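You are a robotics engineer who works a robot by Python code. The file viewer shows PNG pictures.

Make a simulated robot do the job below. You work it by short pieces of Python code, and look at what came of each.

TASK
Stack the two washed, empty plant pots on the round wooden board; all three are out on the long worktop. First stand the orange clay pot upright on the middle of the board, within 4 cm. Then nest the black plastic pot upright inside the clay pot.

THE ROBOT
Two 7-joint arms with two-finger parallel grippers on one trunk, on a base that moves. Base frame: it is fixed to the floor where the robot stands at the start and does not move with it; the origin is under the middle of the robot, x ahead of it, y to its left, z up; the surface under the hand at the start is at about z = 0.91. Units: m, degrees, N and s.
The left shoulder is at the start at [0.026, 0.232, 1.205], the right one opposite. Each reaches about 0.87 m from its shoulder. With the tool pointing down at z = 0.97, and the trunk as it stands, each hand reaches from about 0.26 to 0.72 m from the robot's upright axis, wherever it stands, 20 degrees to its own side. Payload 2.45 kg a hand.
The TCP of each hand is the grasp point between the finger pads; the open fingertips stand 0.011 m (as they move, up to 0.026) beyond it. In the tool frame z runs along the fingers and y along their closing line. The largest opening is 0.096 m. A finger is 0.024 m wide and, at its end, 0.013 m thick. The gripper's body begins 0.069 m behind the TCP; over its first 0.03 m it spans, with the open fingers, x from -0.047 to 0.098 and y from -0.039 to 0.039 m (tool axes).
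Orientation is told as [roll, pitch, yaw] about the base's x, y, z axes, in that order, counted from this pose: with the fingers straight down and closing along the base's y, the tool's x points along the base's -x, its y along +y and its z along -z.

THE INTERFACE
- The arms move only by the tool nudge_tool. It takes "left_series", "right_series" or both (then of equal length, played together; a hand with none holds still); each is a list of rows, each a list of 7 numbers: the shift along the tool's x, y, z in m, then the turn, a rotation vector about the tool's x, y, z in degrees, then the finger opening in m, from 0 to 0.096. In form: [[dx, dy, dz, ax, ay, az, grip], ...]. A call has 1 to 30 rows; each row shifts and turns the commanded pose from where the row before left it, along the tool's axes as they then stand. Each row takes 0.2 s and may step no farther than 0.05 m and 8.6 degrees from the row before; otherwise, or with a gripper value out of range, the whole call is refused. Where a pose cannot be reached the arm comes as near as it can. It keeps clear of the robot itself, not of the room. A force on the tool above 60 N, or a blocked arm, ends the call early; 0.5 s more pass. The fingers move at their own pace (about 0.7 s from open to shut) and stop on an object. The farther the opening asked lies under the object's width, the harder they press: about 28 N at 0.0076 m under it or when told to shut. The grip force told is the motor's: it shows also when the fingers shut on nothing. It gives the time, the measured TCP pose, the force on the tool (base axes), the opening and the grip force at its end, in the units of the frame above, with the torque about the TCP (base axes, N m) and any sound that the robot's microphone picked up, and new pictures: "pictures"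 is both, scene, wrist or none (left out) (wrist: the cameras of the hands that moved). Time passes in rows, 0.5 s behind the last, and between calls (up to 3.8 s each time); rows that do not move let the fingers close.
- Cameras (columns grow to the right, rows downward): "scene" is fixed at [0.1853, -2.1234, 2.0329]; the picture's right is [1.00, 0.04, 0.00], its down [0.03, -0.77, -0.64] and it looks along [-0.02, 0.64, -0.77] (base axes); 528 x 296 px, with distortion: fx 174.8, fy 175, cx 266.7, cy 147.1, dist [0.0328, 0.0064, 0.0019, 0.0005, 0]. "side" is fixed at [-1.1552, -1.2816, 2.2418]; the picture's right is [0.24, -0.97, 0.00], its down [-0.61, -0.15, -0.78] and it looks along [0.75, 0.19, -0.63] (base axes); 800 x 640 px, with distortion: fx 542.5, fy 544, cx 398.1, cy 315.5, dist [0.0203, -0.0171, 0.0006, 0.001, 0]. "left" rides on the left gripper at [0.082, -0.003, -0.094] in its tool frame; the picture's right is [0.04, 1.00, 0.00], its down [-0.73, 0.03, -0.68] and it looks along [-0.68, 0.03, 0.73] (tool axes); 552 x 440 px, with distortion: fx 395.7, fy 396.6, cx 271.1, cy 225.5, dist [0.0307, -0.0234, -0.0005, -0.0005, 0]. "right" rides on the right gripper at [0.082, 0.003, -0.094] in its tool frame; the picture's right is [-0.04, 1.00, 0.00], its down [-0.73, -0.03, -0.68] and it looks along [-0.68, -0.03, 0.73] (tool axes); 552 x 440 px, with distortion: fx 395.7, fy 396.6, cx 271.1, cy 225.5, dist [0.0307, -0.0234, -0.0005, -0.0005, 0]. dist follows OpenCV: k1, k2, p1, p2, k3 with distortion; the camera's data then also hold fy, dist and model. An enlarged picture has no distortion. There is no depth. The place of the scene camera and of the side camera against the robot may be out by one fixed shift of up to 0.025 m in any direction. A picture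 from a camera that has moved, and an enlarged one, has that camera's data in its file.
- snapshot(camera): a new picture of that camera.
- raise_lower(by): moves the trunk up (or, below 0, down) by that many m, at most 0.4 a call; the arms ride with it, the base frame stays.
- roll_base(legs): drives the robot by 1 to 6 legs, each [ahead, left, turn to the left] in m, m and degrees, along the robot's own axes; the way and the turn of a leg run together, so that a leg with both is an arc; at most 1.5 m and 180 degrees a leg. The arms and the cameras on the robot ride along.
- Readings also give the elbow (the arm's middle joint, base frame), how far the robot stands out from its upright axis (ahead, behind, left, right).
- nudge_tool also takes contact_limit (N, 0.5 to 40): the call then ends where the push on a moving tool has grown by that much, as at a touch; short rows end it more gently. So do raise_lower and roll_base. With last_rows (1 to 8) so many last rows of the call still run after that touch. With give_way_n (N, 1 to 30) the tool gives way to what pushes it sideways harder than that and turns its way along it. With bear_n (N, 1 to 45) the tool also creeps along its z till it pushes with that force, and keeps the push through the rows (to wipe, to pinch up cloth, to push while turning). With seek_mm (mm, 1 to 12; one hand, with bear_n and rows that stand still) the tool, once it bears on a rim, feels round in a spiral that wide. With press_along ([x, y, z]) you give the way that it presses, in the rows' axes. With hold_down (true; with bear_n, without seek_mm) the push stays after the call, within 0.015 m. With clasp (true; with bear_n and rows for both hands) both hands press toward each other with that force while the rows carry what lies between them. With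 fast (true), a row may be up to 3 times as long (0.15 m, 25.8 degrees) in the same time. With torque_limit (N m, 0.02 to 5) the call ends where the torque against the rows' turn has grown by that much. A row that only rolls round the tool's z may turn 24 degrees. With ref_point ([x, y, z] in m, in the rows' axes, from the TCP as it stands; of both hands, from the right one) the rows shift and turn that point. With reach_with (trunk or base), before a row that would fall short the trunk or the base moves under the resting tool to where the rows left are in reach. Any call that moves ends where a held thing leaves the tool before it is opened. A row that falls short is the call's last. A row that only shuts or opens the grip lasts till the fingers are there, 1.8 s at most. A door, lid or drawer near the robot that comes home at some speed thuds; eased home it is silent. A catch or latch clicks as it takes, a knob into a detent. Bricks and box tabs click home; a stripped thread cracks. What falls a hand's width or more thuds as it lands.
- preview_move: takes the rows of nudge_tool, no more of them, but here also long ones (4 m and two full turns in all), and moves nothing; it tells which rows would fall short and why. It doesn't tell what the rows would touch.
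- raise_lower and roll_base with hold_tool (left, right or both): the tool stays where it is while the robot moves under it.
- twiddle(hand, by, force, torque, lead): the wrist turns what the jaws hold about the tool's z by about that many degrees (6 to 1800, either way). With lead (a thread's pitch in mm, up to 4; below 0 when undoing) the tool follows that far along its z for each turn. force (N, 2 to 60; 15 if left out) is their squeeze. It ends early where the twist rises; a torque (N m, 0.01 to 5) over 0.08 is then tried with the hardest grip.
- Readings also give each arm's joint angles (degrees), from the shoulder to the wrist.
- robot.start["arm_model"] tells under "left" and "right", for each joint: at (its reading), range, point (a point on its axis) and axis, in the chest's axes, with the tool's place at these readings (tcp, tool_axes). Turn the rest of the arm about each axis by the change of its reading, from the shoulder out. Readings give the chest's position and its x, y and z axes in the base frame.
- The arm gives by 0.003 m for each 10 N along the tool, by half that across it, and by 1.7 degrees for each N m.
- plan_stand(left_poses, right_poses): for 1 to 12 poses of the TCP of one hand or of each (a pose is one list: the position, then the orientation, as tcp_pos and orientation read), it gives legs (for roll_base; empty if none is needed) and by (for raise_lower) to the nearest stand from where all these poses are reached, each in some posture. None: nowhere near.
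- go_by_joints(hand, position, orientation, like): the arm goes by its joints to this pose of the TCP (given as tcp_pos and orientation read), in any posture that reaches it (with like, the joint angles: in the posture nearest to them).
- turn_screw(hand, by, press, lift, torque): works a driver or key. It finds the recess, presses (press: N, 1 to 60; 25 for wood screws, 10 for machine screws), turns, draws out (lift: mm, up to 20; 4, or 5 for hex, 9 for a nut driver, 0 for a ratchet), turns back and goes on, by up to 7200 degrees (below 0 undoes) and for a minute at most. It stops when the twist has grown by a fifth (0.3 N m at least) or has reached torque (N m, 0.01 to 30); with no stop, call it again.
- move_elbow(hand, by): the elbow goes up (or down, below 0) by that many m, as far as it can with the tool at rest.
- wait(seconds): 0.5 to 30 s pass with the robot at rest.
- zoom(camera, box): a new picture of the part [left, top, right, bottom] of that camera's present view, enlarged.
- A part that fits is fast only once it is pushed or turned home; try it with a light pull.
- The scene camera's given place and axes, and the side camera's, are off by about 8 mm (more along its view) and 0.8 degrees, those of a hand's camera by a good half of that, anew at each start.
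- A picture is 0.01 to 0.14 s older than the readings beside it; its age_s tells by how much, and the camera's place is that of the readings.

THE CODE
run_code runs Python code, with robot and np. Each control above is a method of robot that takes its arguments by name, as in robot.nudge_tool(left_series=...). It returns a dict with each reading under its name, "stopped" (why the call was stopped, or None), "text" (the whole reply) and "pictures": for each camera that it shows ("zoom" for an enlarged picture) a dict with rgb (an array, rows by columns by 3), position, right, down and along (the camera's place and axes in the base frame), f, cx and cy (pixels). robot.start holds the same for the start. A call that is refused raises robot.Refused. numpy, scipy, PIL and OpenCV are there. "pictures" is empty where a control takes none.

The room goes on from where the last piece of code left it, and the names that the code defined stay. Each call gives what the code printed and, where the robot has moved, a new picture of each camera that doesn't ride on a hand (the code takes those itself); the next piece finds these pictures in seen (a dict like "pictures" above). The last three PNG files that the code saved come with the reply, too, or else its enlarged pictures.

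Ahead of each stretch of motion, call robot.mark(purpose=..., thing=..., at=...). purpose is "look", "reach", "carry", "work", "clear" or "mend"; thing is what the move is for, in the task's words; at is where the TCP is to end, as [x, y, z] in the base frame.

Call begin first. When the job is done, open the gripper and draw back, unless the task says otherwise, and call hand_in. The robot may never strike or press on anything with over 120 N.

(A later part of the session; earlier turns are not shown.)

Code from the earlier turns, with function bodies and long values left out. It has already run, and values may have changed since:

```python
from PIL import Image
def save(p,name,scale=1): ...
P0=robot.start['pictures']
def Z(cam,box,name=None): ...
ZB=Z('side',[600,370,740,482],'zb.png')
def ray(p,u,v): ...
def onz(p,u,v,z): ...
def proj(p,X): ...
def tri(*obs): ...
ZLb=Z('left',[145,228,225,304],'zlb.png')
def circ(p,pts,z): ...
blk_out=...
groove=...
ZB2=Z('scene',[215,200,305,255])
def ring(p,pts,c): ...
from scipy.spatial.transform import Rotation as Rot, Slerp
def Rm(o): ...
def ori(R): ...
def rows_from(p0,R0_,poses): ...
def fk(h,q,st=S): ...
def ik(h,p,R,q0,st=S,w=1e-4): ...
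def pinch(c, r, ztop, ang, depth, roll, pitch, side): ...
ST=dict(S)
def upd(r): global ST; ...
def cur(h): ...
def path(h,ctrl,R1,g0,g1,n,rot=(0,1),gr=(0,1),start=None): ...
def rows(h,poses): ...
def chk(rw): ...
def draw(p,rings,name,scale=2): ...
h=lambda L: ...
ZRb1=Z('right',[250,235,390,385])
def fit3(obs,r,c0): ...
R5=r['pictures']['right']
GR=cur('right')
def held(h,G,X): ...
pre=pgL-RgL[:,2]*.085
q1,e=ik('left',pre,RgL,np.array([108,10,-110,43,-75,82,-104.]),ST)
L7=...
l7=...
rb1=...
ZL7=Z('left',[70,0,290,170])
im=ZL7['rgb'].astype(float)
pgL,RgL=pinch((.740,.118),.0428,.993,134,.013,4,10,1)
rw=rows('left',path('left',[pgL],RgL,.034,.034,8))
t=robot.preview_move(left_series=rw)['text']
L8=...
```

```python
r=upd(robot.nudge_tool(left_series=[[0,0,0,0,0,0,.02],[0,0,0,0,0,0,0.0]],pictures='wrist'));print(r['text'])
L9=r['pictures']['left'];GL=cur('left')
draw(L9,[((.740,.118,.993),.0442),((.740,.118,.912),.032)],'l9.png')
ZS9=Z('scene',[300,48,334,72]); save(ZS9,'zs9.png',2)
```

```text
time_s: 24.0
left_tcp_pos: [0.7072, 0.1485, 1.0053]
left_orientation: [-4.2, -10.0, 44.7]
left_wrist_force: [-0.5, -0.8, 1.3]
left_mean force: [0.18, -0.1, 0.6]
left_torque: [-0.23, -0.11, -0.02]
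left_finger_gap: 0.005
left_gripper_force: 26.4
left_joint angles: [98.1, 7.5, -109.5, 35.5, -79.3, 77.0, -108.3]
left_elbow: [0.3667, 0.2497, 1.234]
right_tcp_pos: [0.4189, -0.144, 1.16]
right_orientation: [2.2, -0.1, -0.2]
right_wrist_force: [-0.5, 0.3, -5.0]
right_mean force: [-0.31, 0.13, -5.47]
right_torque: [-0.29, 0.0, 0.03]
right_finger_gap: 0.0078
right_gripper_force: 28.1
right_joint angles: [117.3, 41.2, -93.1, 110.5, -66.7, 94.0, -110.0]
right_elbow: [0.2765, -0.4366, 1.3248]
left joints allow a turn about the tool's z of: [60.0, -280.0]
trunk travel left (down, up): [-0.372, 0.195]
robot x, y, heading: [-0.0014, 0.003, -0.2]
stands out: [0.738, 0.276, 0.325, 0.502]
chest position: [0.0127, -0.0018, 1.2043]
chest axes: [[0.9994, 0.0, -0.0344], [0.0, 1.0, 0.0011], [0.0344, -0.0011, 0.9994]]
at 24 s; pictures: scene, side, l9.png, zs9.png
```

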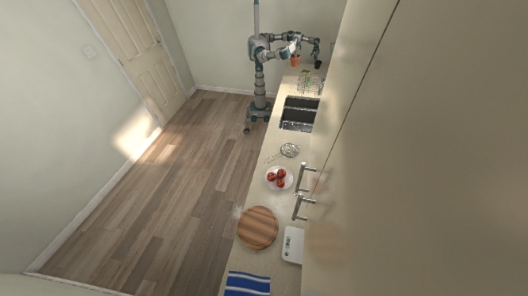

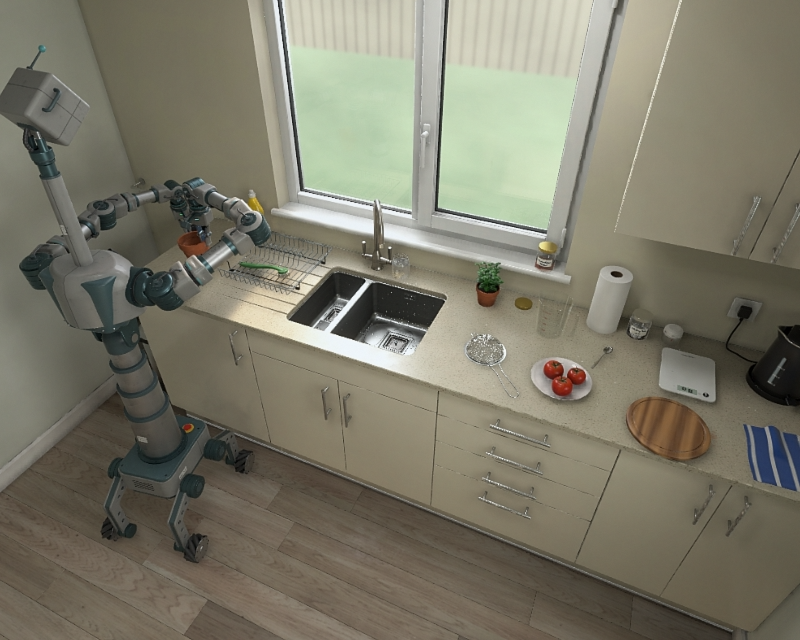

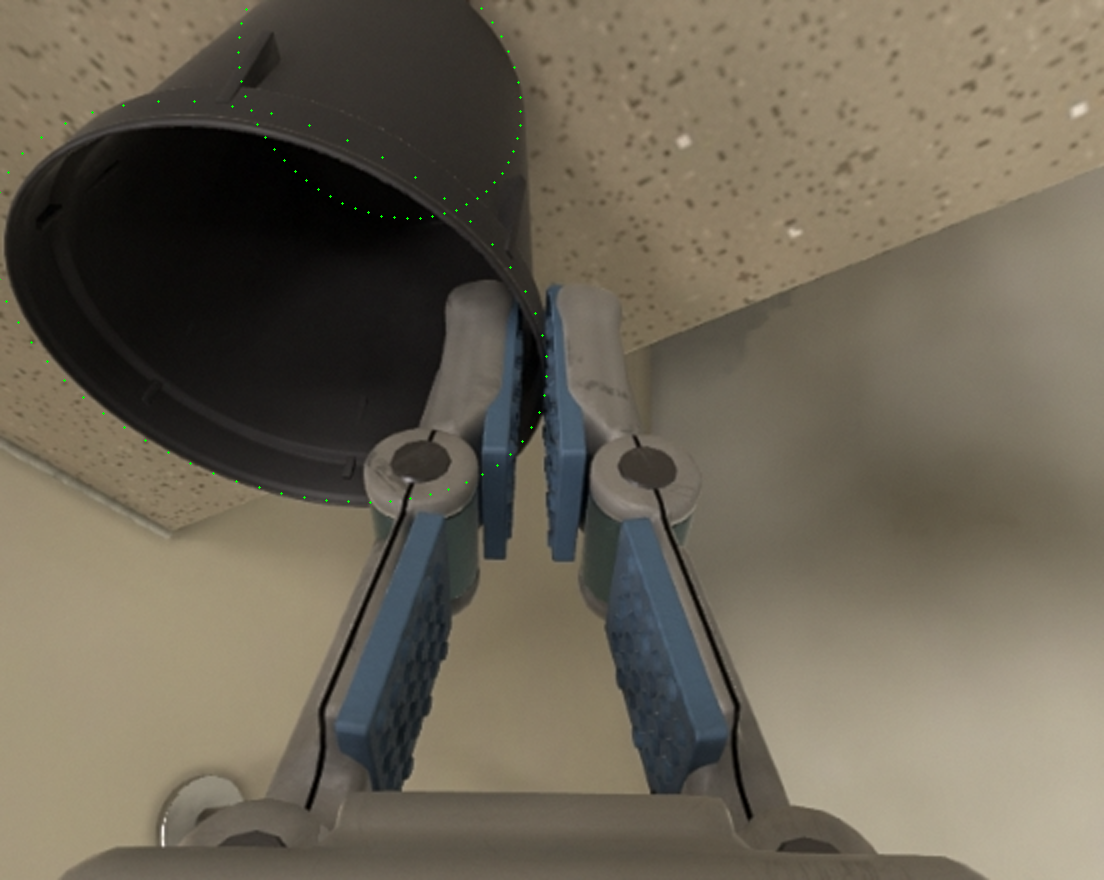

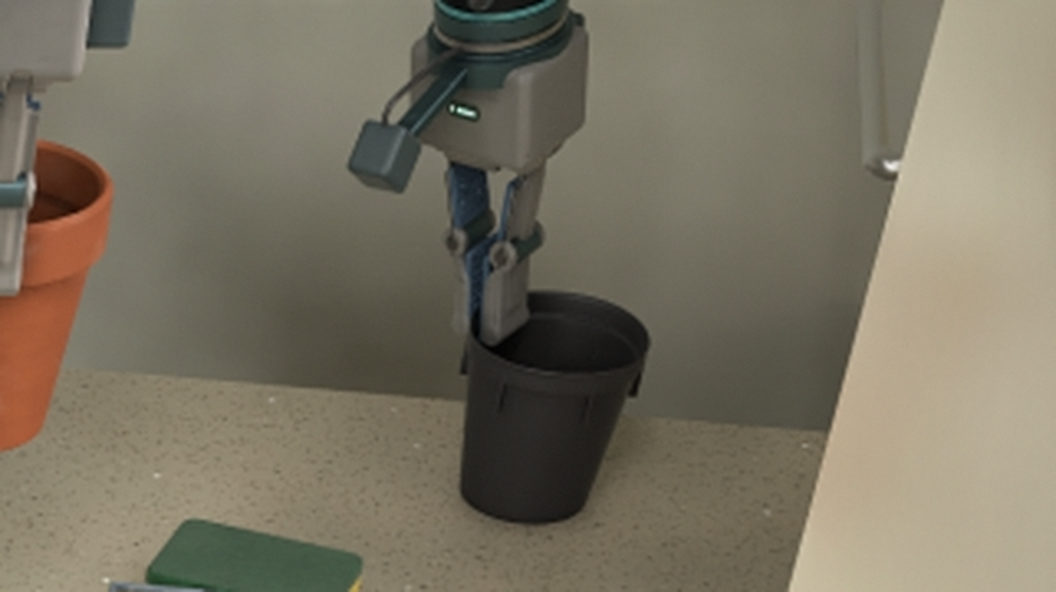

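```python
p,R=cur('left');tgt=np.array([.42,.20,1.15]);Rt=Rot.from_euler('z',-40,degrees=True).as_matrix()@R
rw=rows('left',path('left',[p+[0,0,.10],p+[-.04,0,.15],tgt],Rt,0,0,15,rot=(.15,1)));chk(rw)
t=robot.preview_move(left_series=rw)['text'];print(t)
if 'every row' in t:
    robot.mark(purpose='carry',thing='black plastic pot',at=tgt.tolist())
    r=upd(robot.nudge_tool(left_series=rw,pictures='wrist'));print(r['text'])
    L10=r['pictures']['left']; save(L10,'l10.png',2)
    R10=robot.snapshot(camera='right')['pictures']['right']; save(R10,'r10.png',2)
    ZS10=Z('scene',[255,25,345,115]); save(ZS10,'zs10.png',2)
```

```text
15 rows, max step 0.0308 3.86
every row is in reach
time_s: 28.1
left_tcp_pos: [0.4201, 0.2004, 1.1497]
left_orientation: [-3.9, -9.5, 4.9]
left_wrist_force: [0.4, -0.6, -1.0]
left_torque: [-0.01, 0.0, 0.01]
left_finger_gap: 0.0043
left_gripper_force: 26.0
left_joint angles: [126.3, 52.5, -103.6, 120.0, -73.0, 85.3, -109.7]
left_elbow: [0.2213, 0.4907, 1.3301]
right_tcp_pos: [0.419, -0.1429, 1.1589]
right_orientation: [2.1, -0.1, -0.1]
right_wrist_force: [-0.3, 0.5, -4.5]
right_torque: [-0.27, -0.01, 0.04]
right_finger_gap: 0.0078
right_gripper_force: 27.1
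right_joint angles: [117.2, 41.1, -93.2, 110.2, -66.8, 94.0, -110.1]
right_elbow: [0.2777, -0.4329, 1.3208]
left joints allow a turn about the tool's z of: [60.0, -290.0]
trunk travel left (down, up): [-0.372, 0.195]
robot x, y, heading: [-0.0014, 0.003, -0.2]
stands out: [0.467, 0.276, 0.557, 0.5]
chest position: [0.012, 0.0011, 1.204]
chest axes: [[0.9994, 0.0, -0.0339], [0.0, 1.0, -0.0002], [0.0339, 0.0002, 0.9994]]
at 28 s; pictures: scene, side, l10.png, r10.png, zs10.png
```

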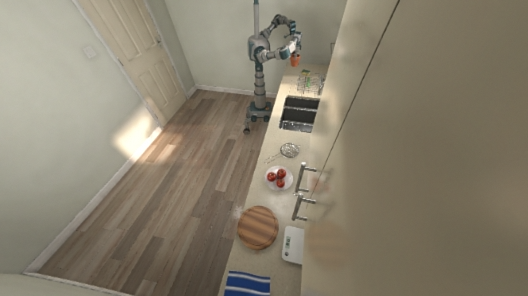

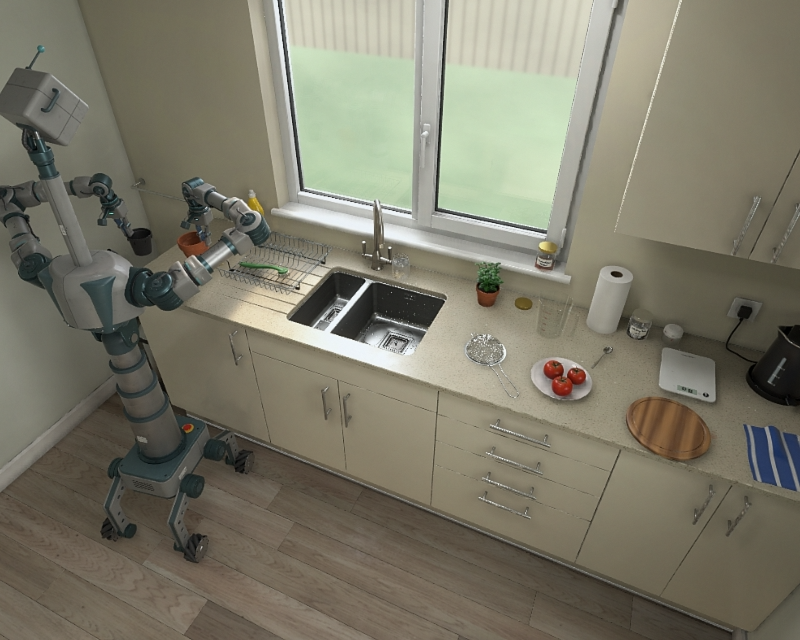

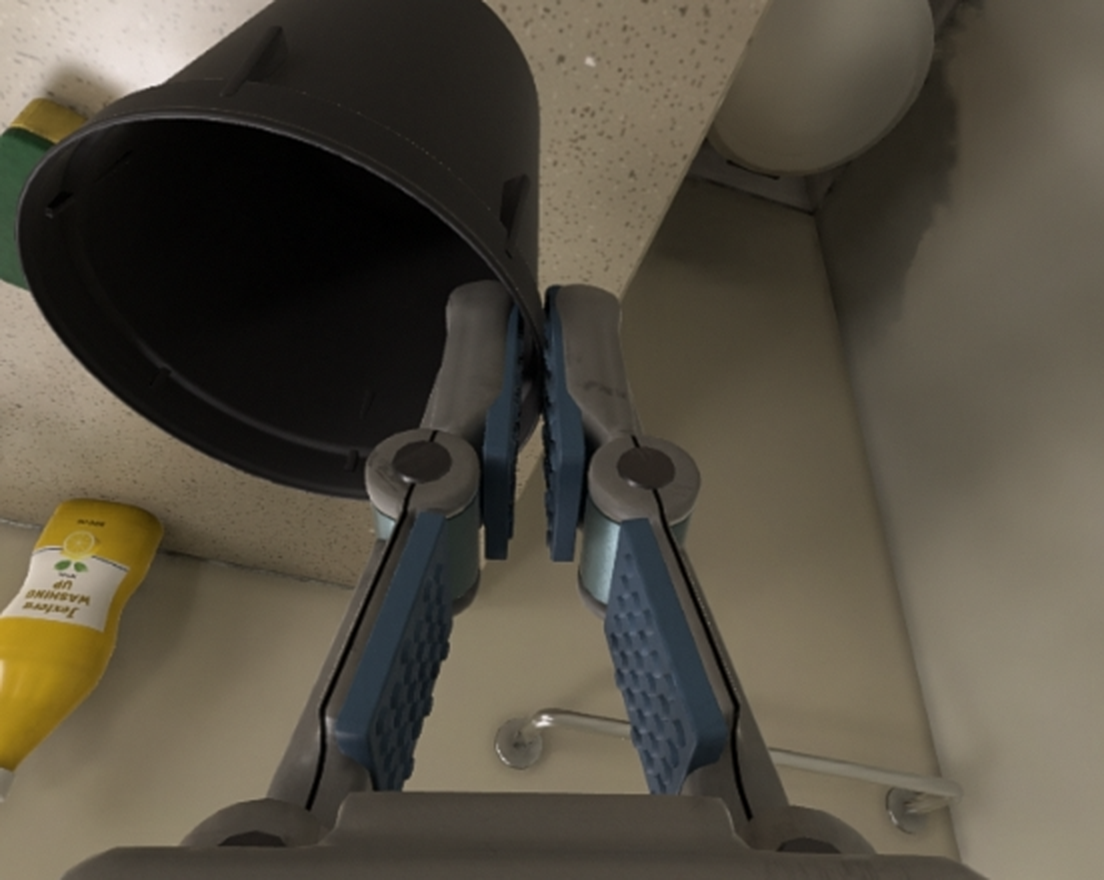

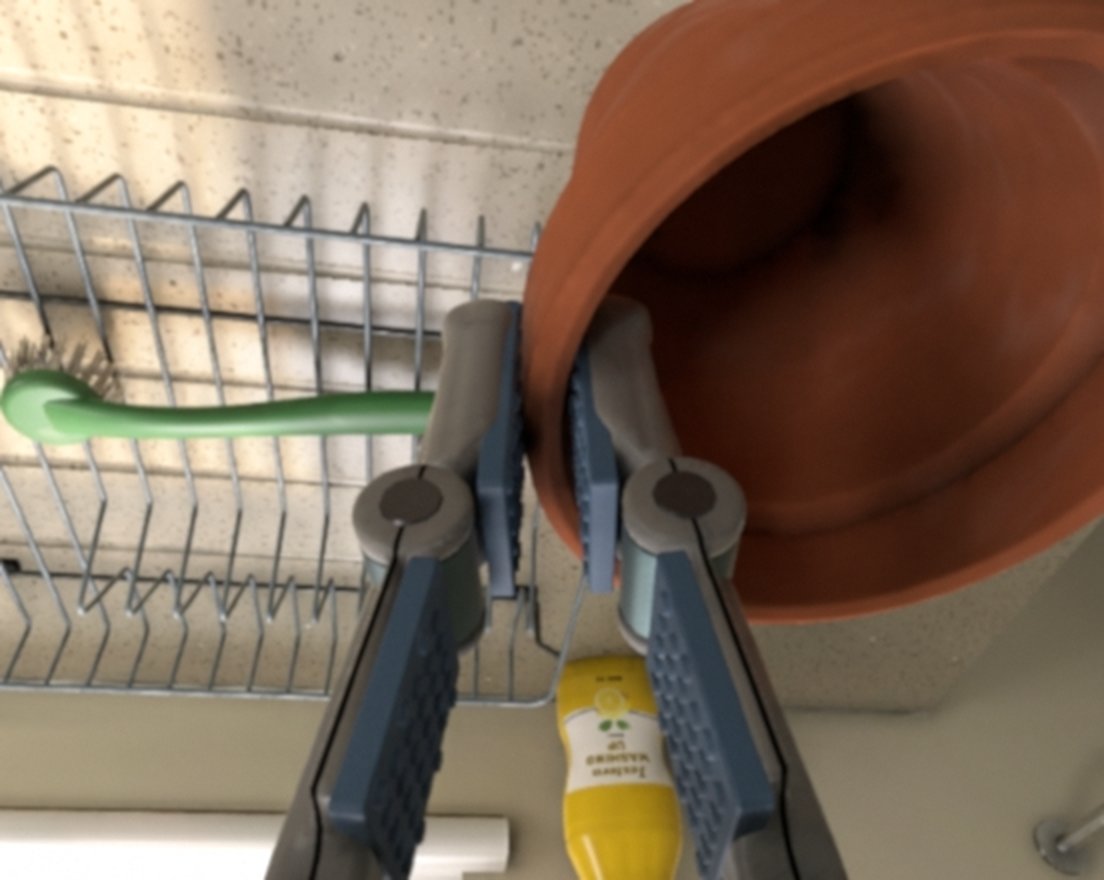

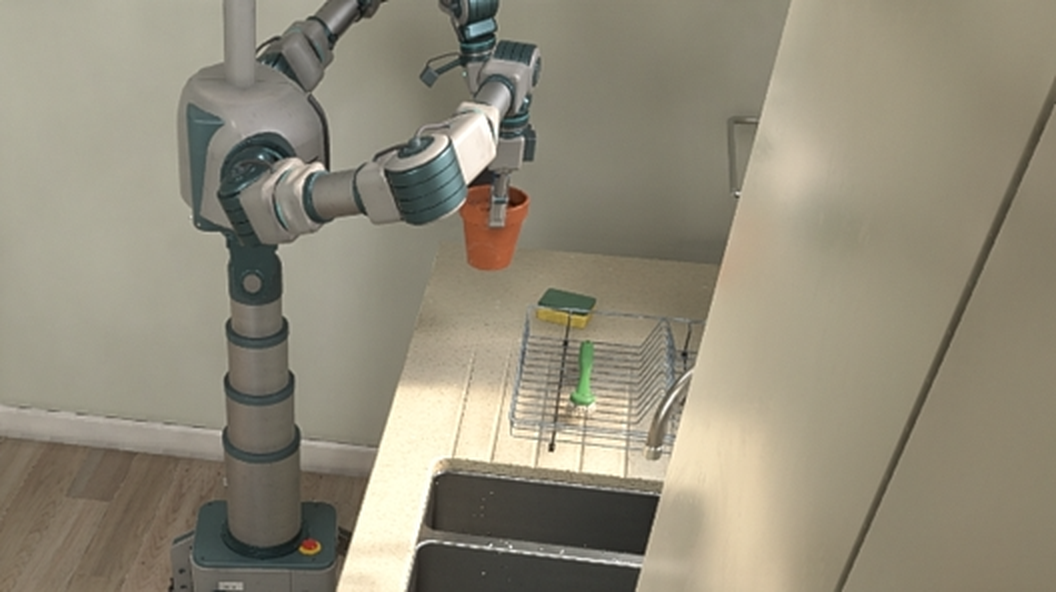

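```python
w1,w2=onz(P0['scene'],30,273,0),onz(P0['scene'],140,295,0);print('far wall',w1,w2)
g2=h([(313,290),(335,200),(400,125),(510,90),(600,113),(670,185),(697,280),(680,375),(615,457),(500,494),(400,460),(335,385)])
for z in (.915,.925,.935): print(z,circ(ZB2,g2,z),circ(ZB,groove,z))
if w2[1]<-2.5:
    robot.mark(purpose='carry',thing='orange clay pot and black plastic pot',at=[.03,-1.948,1.159])
    r=upd(robot.roll_base(legs=[[-.215,-.85,0],[-.168,-.958,0]]));print(r['text'])
    L11=robot.snapshot(camera='left')['pictures']['left']; save(L11,'l11.png',2)
    R11=robot.snapshot(camera='right')['pictures']['right']; draw(R11,[((.11,-1.825,.935),.106)],'r11.png',2)
    ZD11=Z('side',[560,300,800,492],'zd11.png')
```

```text
far wall [-1.9476 -1.9627  0.    ] [-0.9124 -2.1239  0.    ]
0.915 (array([ 0.1209, -1.805 ]), np.float64(0.10548861983263273), np.float64(0.0008746333829356697)) (array([ 0.1115, -1.8314]), np.float64(0.10729110835955881), np.float64(0.0007247235919436811))
0.925 (array([ 0.1215, -1.8078]), np.float64(0.10454498784556783), np.float64(0.0008668094864965205)) (array([ 0.102 , -1.8273]), np.float64(0.10648246268304216), np.float64(0.0007192614002648603))
0.935 (array([ 0.1221, -1.8107]), np.float64(0.10360135585851679), np.float64(0.0008589855900573431)) (array([ 0.0924, -1.8231]), np.float64(0.10567381700653772), np.float64(0.0007137992085860732))
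at 28 s; pictures: none, as the robot has not moved
```

```python
ZW2=Z('scene',[0,150,260,296]); save(ZW2,'zw2.png',2)
ZW3=Z('side',[600,150,800,520],'zw3.png')
tv=np.array([.17,.985,0]);nv=np.array([.985,-.17,0]);B=np.array([.11,-1.82,0])
qR=np.array(ST['right_joint angles']);qL=np.array(ST['left_joint angles'])
for bx,by in [(.48,-.19),(.48,-.22),(.5,-.22),(.48,-.25)]:
    base=B-[bx,by,0];print('base',base,'n',round(base@nv,3))
    for nm,pos,o in [('carry',(.419,-.143,1.159),(2,0,0)),('place',(bx,by-.054,1.035),(4,0,0)),('place-40',(bx-.035,by-.041,1.035),(4,0,-40)),('away',(bx,by-.15,1.2),(0,0,0))]:
        q,e=ik('right',np.array(pos),Rm(o),qR,ST);J=fk('right',q,ST)[2]+base
        print('   ',nm,q.round(0),'wall gap',round(J[3]@tv-.067+2.255,3),'wrist n',round(J[5]@nv,3),J[5][2].round(2))
    for z in (1.15,1.05):
        q,e=ik('left',np.array([bx,by+.044,z]),Rm((0,-10,5)),qL,ST);print('    left',q.round(0),round(e,4))
```

```text
base [-0.37 -1.63  0.  ] n -0.087
    carry [ 117.   41.  -93.  110.  -67.   94. -111.] wall gap 0.14 wrist n 0.351 1.37
    place [ 105.   52. -101.  104.  -80.   84. -129.] wall gap 0.085 wrist n 0.429 1.24
    place-40 [ 107.   55. -103.  114.  -82.   82.  -82.] wall gap 0.073 wrist n 0.383 1.24
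    away [ 120.   55.  -96.   91.  -74.  107. -143.] wall gap 0.067 wrist n 0.443 1.41
    left [ 119.   -9. -100.   67.  -70.   86. -101.] 0.0
    left [ 110.   -9. -105.   73.  -77.   78.  -96.] 0.0
base [-0.37 -1.6   0.  ] n -0.092
    carry [ 117.   41.  -93.  110.  -67.   94. -111.] wall gap 0.169 wrist n 0.346 1.37
    place [ 105.   56. -102.  104.  -80.   85. -133.] wall gap 0.099 wrist n 0.429 1.24
    place-40 [ 108.   59. -103.  114.  -83.   83.  -86.] wall gap 0.084 wrist n 0.383 1.24
    away [ 120.   58.  -96.   89.  -75.  108. -147.] wall gap 0.086 wrist n 0.443 1.41
    left [ 118.  -15. -100.   59.  -69.   87. -103.] 0.0
    left [ 109.  -14. -105.   66.  -76.   79.  -97.] 0.0
base [-0.39 -1.6   0.  ] n -0.112
    carry [ 117.   41.  -93.  110.  -67.   94. -111.] wall gap 0.166 wrist n 0.326 1.37
    place [ 105.   53. -102.   99.  -80.   85. -136.] wall gap 0.107 wrist n 0.429 1.24
    place-40 [ 107.   57. -103.  110.  -82.   83.  -88.] wall gap 0.091 wrist n 0.383 1.24
    away [ 120.   55.  -97.   84.  -76.  107. -150.] wall gap 0.096 wrist n 0.443 1.41
    left [ 117.  -17. -101.   53.  -70.   88. -107.] 0.0001
    left [ 108.  -16. -105.   60.  -76.   79. -101.] 0.0
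base [-0.37 -1.57  0.  ] n -0.098
    carry [ 117.   41.  -93.  110.  -67.   94. -111.] wall gap 0.199 wrist n 0.341 1.37
    place [ 106.   59. -102.  102.  -80.   86. -137.] wall gap 0.114 wrist n 0.429 1.24
    place-40 [ 108.   63. -104.  113.  -83.   84.  -90.] wall gap 0.098 wrist n 0.383 1.24
    away [ 120.   60.  -97.   87.  -76.  109. -152.] wall gap 0.107 wrist n 0.443 1.41
    left [ 117.  -22. -100.   50.  -69.   88. -105.] 0.0001
    left [ 108.  -20. -105.   57.  -76.   80. -100.] 0.0
at 28 s; pictures: zw2.png, zw3.png
```

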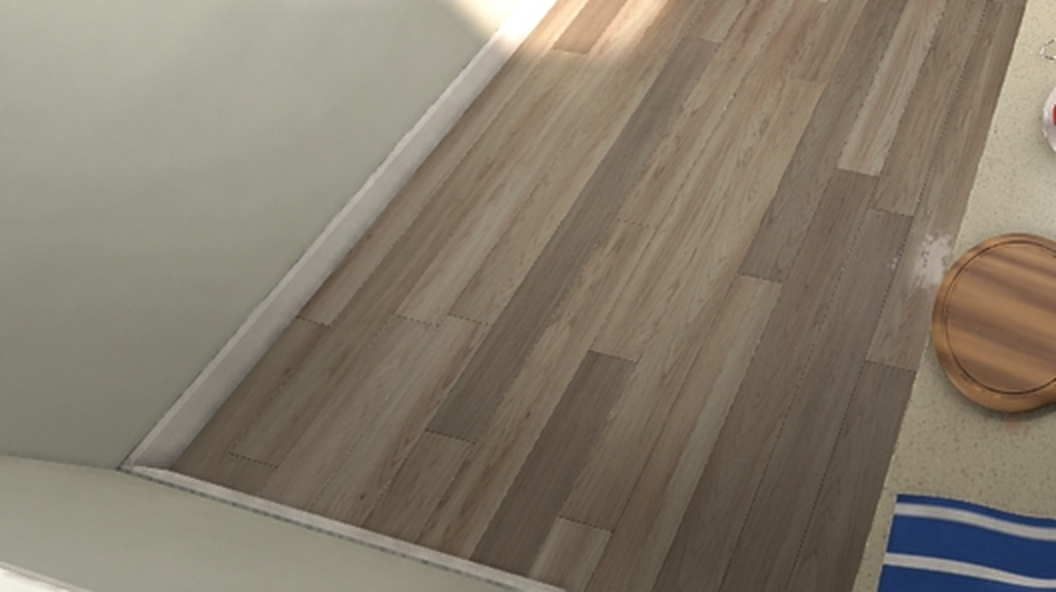

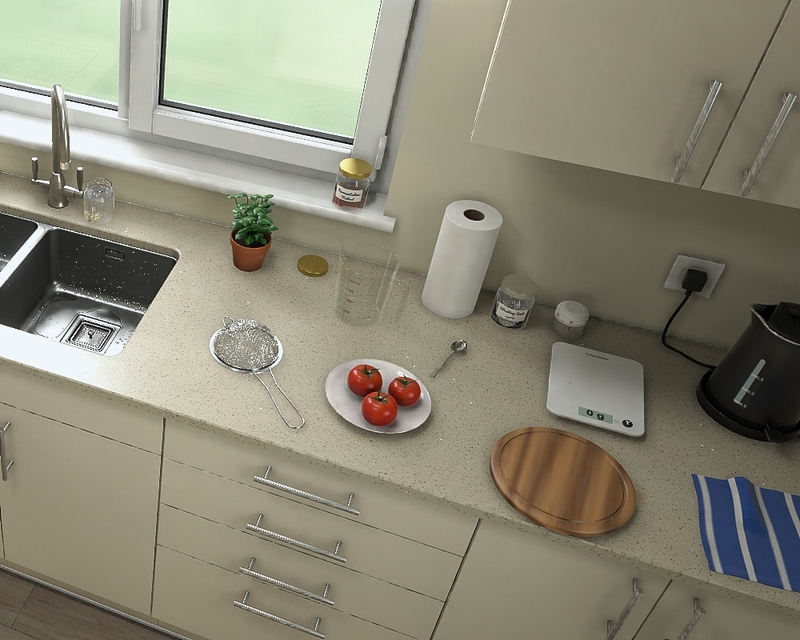

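```python
ZW4=Z('scene',[0,255,70,296]); save(ZW4,'zw4.png',2)
print({a:b for a,b in ZW4.items() if a!='rgb'})
for uv in [(175,470),(565,590)]: print(onz(ZW2,uv[0]/2,uv[1]/2,0)@tv)
for uv in [(0,567),(70,590)]:
    o,d=ray(ZW2,uv[0]/2,uv[1]/2)
    print([o+d*(t-o@tv)/(d@tv) for t in (-2.26,-2.22,-2.16)])
ZW5=Z('scene',[0,280,528,296]); save(ZW5,'zw5.png',2)
```

```text
{'position': array([ 0.1853, -2.1234,  2.0329]), 'right': array([0.9994, 0.036 , 0.    ]), 'down': array([ 0.0276, -0.7664, -0.6418]), 'along': array([-0.0231,  0.6414, -0.7669]), 'f': 1272.2, 'cx': 1808.1, 'cy': -705.3, 'age_s': 0.038}
-2.2538143647690116
-2.259412776072128
[array([-0.9152, -2.1365,  1.0628]), array([-0.6951, -2.1338,  1.2569]), array([-0.3648, -2.1299,  1.548 ])]
[array([-0.8262, -2.1518,  1.062 ]), array([-0.6238, -2.1461,  1.2562]), array([-0.3203, -2.1376,  1.5476])]
at 28 s; pictures: zw4.png, zw5.png
```

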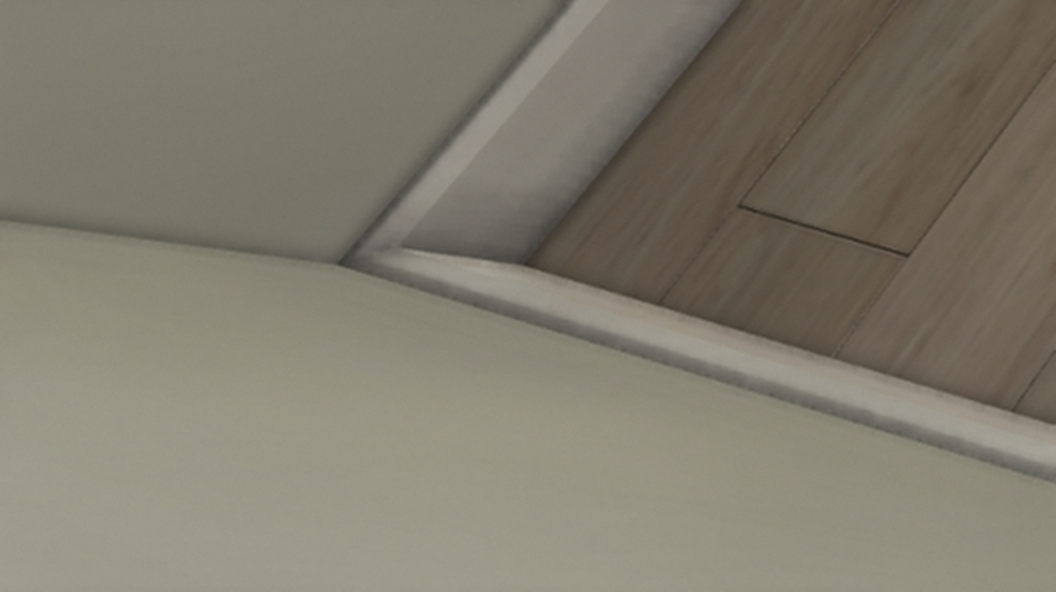

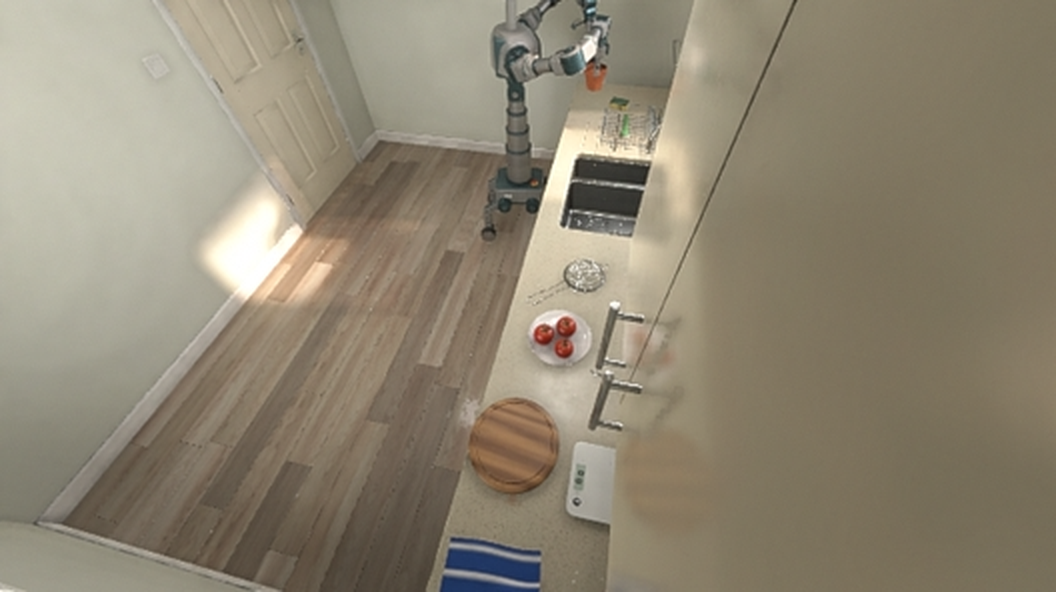

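```python
robot.mark(purpose='carry',thing='orange clay pot and black plastic pot',at=[.046,-1.748,1.159])
r=upd(robot.roll_base(legs=[[-.20,-.80,0],[-.168,-.805,0]]));print(r['text'])
L11=robot.snapshot(camera='left')['pictures']['left']; save(L11,'l11.png',2)
R11=robot.snapshot(camera='right')['pictures']['right']; draw(R11,[((.11,-1.82,.935),.105)],'r11.png',2)
ZD11=Z('side',[560,280,800,472],'zd11.png')
```

```text
time_s: 36.4
left_tcp_pos: [0.0651, -1.4122, 1.1499]
left_orientation: [-3.8, -9.7, 6.6]
left_wrist_force: [-0.3, 0.5, 0.0]
left_torque: [0.06, 0.04, -0.02]
left_finger_gap: 0.0043
left_gripper_force: 26.1
left_joint angles: [126.2, 53.0, -103.6, 120.1, -73.1, 85.3, -110.0]
left_elbow: [-0.1412, -1.1249, 1.3277]
right_tcp_pos: [0.0744, -1.7554, 1.1586]
right_orientation: [2.2, -0.2, 1.5]
right_wrist_force: [0.3, 0.1, -5.4]
right_torque: [-0.25, 0.0, 0.02]
right_finger_gap: 0.0078
right_gripper_force: 28.6
right_joint angles: [117.2, 40.6, -93.2, 110.0, -66.7, 94.0, -109.9]
right_elbow: [-0.0557, -2.0465, 1.3237]
trunk travel left (down, up): [-0.372, 0.195]
robot x, y, heading: [-0.3494, -1.6203, 1.5]
stands out: [0.467, 0.293, 0.553, 0.503]
chest position: [-0.3365, -1.6261, 1.2031]
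chest axes: [[0.9991, 0.0275, -0.0335], [-0.0273, 0.9996, 0.0044], [0.0336, -0.0035, 0.9994]]
at 36 s; pictures: scene, side, l11.png, r11.png, zd11.png
```

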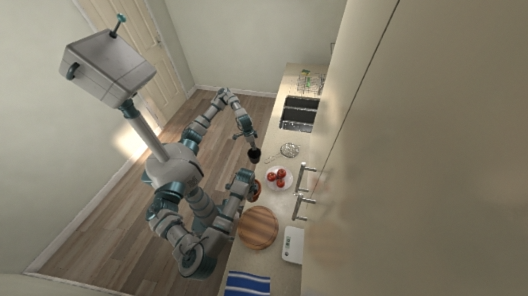

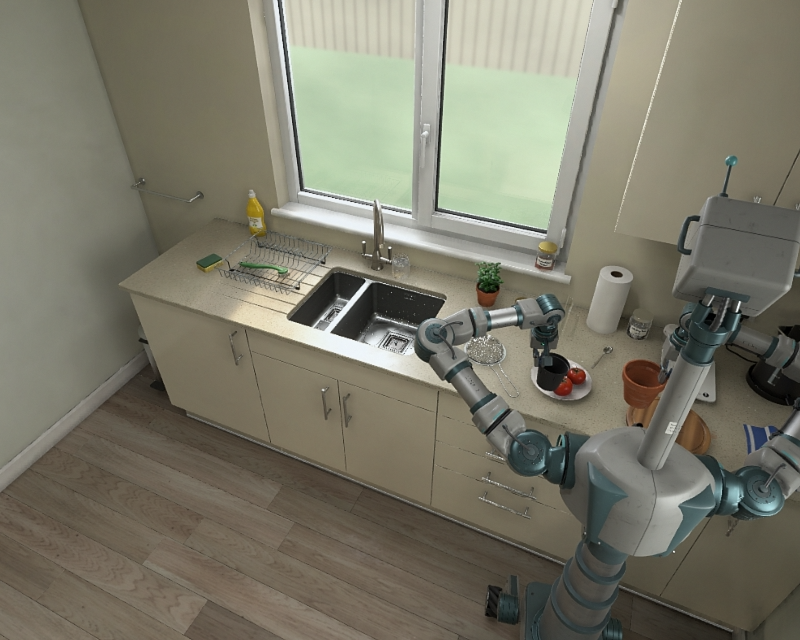

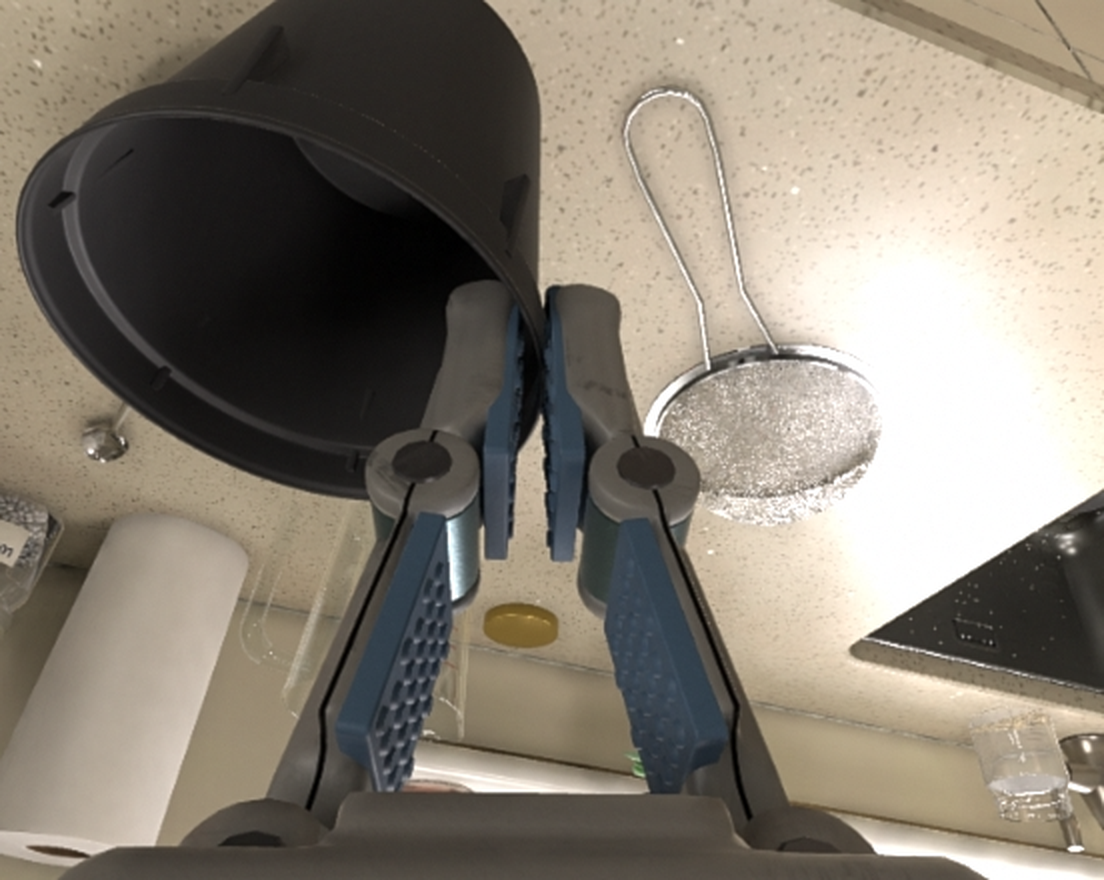

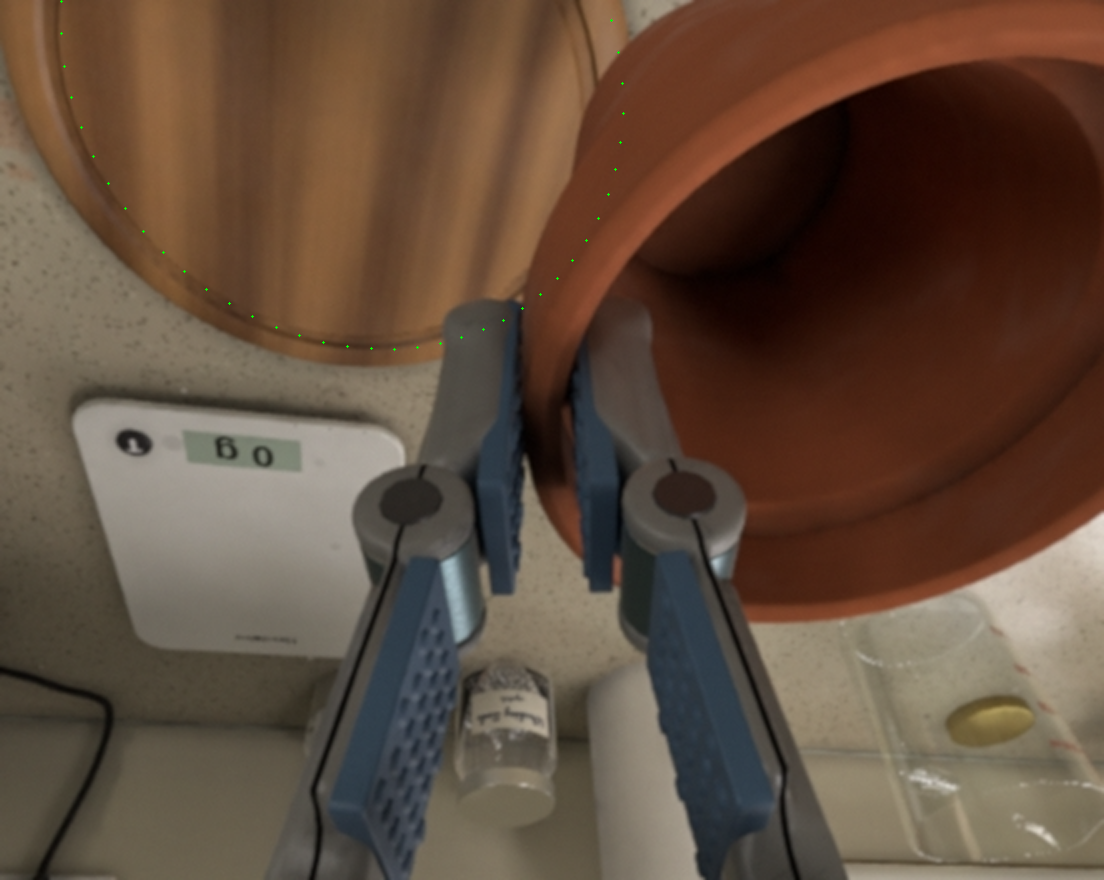

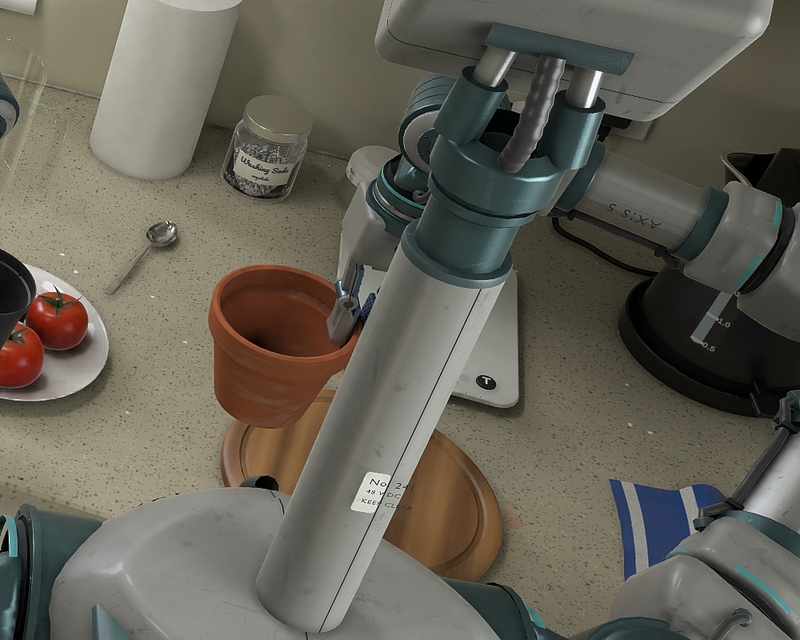

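```python
g11=h([(54,5),(60,75),(85,155),(130,228),(200,290),(280,332),(350,347),(430,338),(520,283),(597,80),(580,5)])
for z in (.925,.93,.935,.94): print(z,circ(R11,g11,z))
r5=h([(566,385),(595,305),(660,222),(750,153),(860,102),(960,78),(1040,72),(1100,76),(790,613),(900,604),(1000,574),(1095,524),(562,440),(570,490)])
r11=h([(566,385),(596,305),(660,225),(750,153),(860,93),(960,65),(1030,57),(1100,63),(790,603),(900,588),(1000,548),(1095,487),(562,440),(570,490)])
def tool(G,f): return G[1].T@(f[0]-G[0]),G[1].T@f[1]
f5=fit3([(R5,r5)],.0518,(.57,.14,1.02));f11=fit3([(R11,r11)],.0518,(.074,-1.70,1.16))
print(f5,tool(GR,f5));print(f11,tool(cur('right'),f11))
l11=h([(18,235),(35,172),(85,128),(170,112),(270,127),(370,168),(450,224),(505,285),(360,498),(270,483),(170,435),(90,372),(40,305)])
fb=fit3([(L11,l11)],.0442,(.07,-1.455,1.135));print(fb,tool(cur('left'),fb))
l8=h([(5,170),(60,126),(160,110),(270,127),(370,166),(450,220),(510,285),(540,360),(528,435),(480,480),(430,496),(245,489),(160,455),(80,400),(20,335)])
print('check',fit3([(L8,l8)],.0442,(.74,.118,.993)))
ZD12=Z('side',[610,350,690,414],'zd12.png')
ZD13=Z('side',[520,340,590,396],'zd13.png')
ZS12=Z('scene',[215,135,305,215]); save(ZS12,'zs12.png',2)
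```

```text
0.925 (array([ 0.1144, -1.8291]), np.float64(0.10488052617488564), np.float64(0.001390087675854379))
0.93 (array([ 0.1125, -1.828 ]), np.float64(0.10328319863643202), np.float64(0.0013689166786589226))
0.935 (array([ 0.1107, -1.8269]), np.float64(0.10168587109796932), np.float64(0.0013477456814634306))
0.94 (array([ 0.1088, -1.8258]), np.float64(0.10008854355953258), np.float64(0.00132657468426797))
(array([0.5736, 0.1421, 1.0185]), array([ 0.0012, -0.0209,  0.9998]), 1.2, 0.00017327359157384814) (array([-0.0023,  0.0548,  0.0009]), array([-0.0046,  0.0158, -0.9999]))
(array([ 0.0736, -1.7001,  1.1576]), array([0.008 , 0.0568, 0.9984]), 3.3, 0.00023591878419973114) (array([-0.0007,  0.0552,  0.0032]), array([-0.013 ,  0.0948, -0.9954]))
(array([ 0.0747, -1.4563,  1.1312]), array([ 0.0096, -0.0788,  0.9968]), 4.6, 0.0002595637444703109) (array([-0.0013, -0.0436,  0.0221]), array([-0.1684, -0.1443, -0.9751]))
check (array([0.7412, 0.1185, 0.9919]), array([ 0.0134, -0.0124,  0.9998]), 1.0, 0.00031243117874621103)
at 36 s; pictures: zd12.png, zd13.png, zs12.png
```

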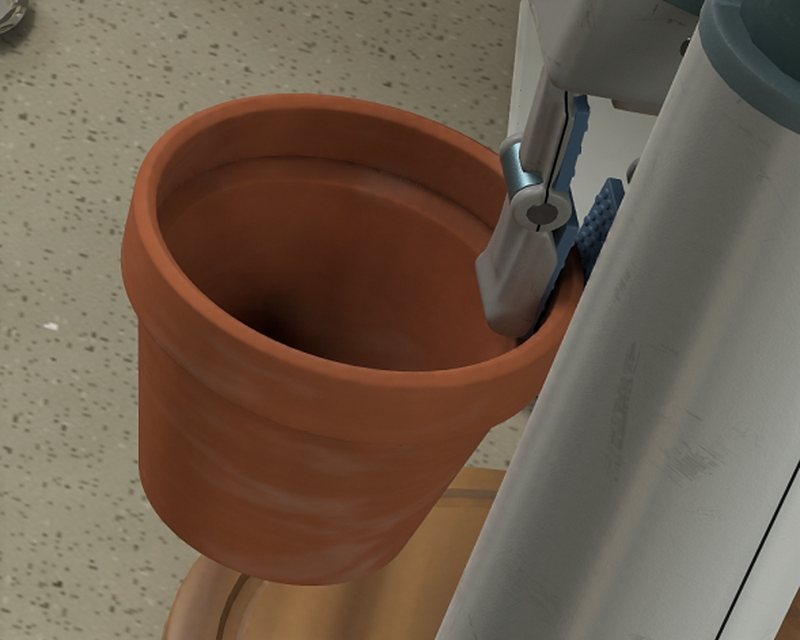

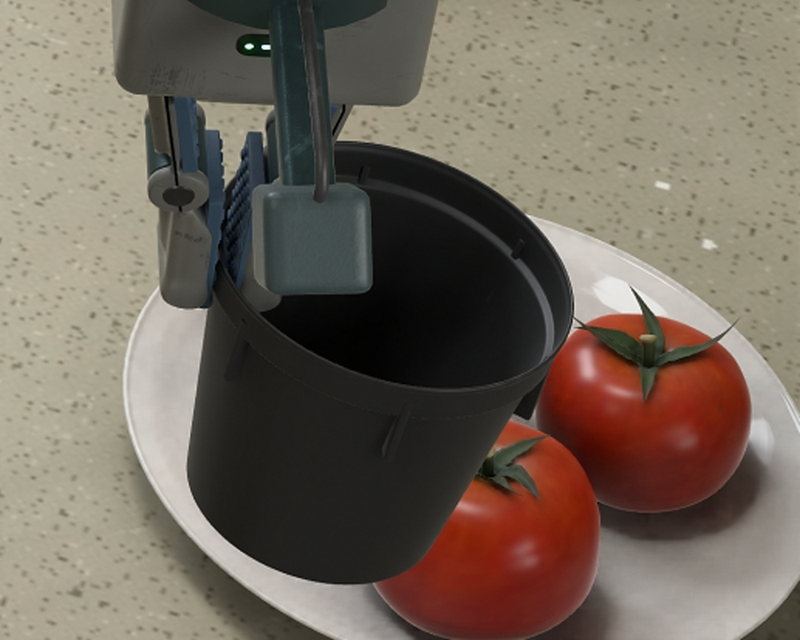

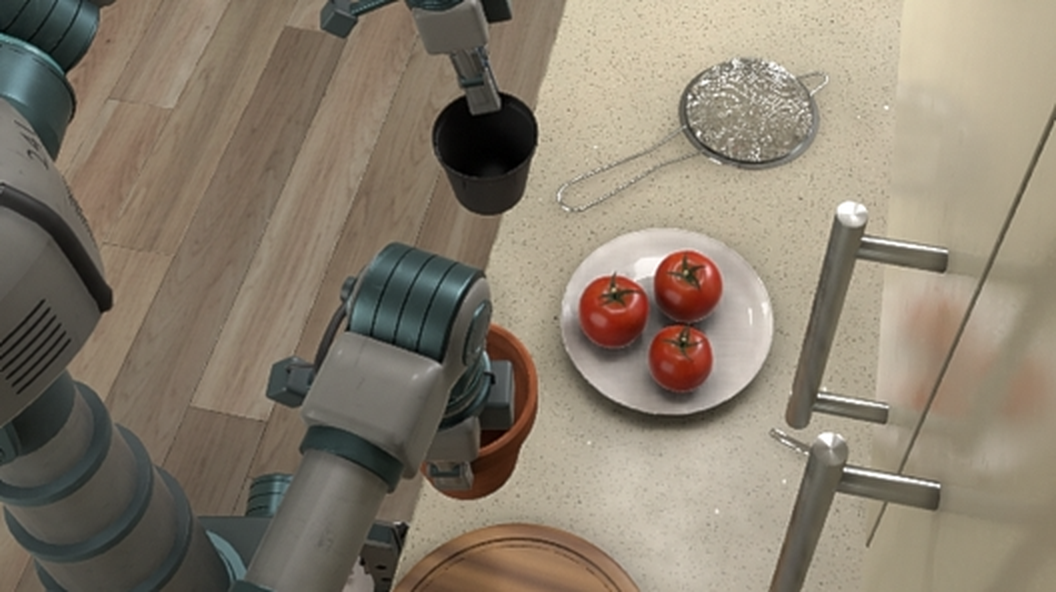

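```python
BC=np.array([.111,-1.827])
Rp=Rm((6.2,-.5,1.5));ct=np.array([-.001,.0545,.005])
pp=np.r_[BC-(Rp@ct)[:2],1.050]
q,e=ik('right',pp,Rp,np.array(ST['right_joint angles']),ST);J=fk('right',q,ST)[2];gap=J[3]@tv-.067+2.255;print(pp,q.round(0),'gap',gap)
rw=rows('right',path('right',[pp+[-.005,.02,.09],pp],Rp,0,0,10));chk(rw)
t=robot.preview_move(right_series=rw)['text'];print(t)
if 'every row' in t and gap>.05:
    robot.mark(purpose='carry',thing='orange clay pot',at=[float(pp[0]),float(pp[1]),1.034])
    r=upd(robot.nudge_tool(right_series=rw,pictures='wrist'));print(r['text'])
    R13=r['pictures']['right']; draw(R13,[((*BC,.933),.103)],'r13.png',1.5)
    ZS13=Z('scene',[215,195,305,255]); save(ZS13,'zs13.png',2)
    ZD13=Z('side',[610,370,730,466],'zd13.png')
```

```text
[ 0.1114 -1.8817  1.05  ] [ 107.   59. -100.  110.  -78.   85. -130.] gap 0.0679411037804325
10 rows, max step 0.0253 0.56
every row is in reach
time_s: 39.6
left_tcp_pos: [0.0641, -1.4099, 1.1494]
left_orientation: [-3.8, -9.5, 6.6]
left_wrist_force: [-0.4, -0.3, -0.7]
left_torque: [0.01, 0.0, -0.03]
left_finger_gap: 0.0043
left_gripper_force: 25.6
left_joint angles: [126.3, 52.5, -103.6, 120.0, -73.0, 85.2, -109.7]
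left_elbow: [-0.1386, -1.1264, 1.333]
right_tcp_pos: [0.1106, -1.877, 1.0518]
right_orientation: [5.8, -0.1, 1.4]
right_wrist_force: [-1.0, 0.2, -5.9]
right_torque: [-0.25, -0.02, -0.02]
right_finger_gap: 0.0078
right_gripper_force: 28.4
right_joint angles: [105.9, 59.7, -98.3, 110.4, -78.6, 86.5, -129.8]
right_elbow: [-0.1122, -2.1262, 1.2498]
right joints allow a turn about the tool's z of: [300.0, -40.0]
trunk travel left (down, up): [-0.372, 0.195]
robot x, y, heading: [-0.3491, -1.6218, 1.6]
stands out: [0.504, 0.293, 0.556, 0.586]
chest position: [-0.338, -1.6197, 1.2047]
chest axes: [[0.9991, 0.0273, -0.0338], [-0.0272, 0.9996, 0.0006], [0.0338, 0.0003, 0.9994]]
at 40 s; pictures: scene, side, r13.png, zs13.png, zd13.png
```

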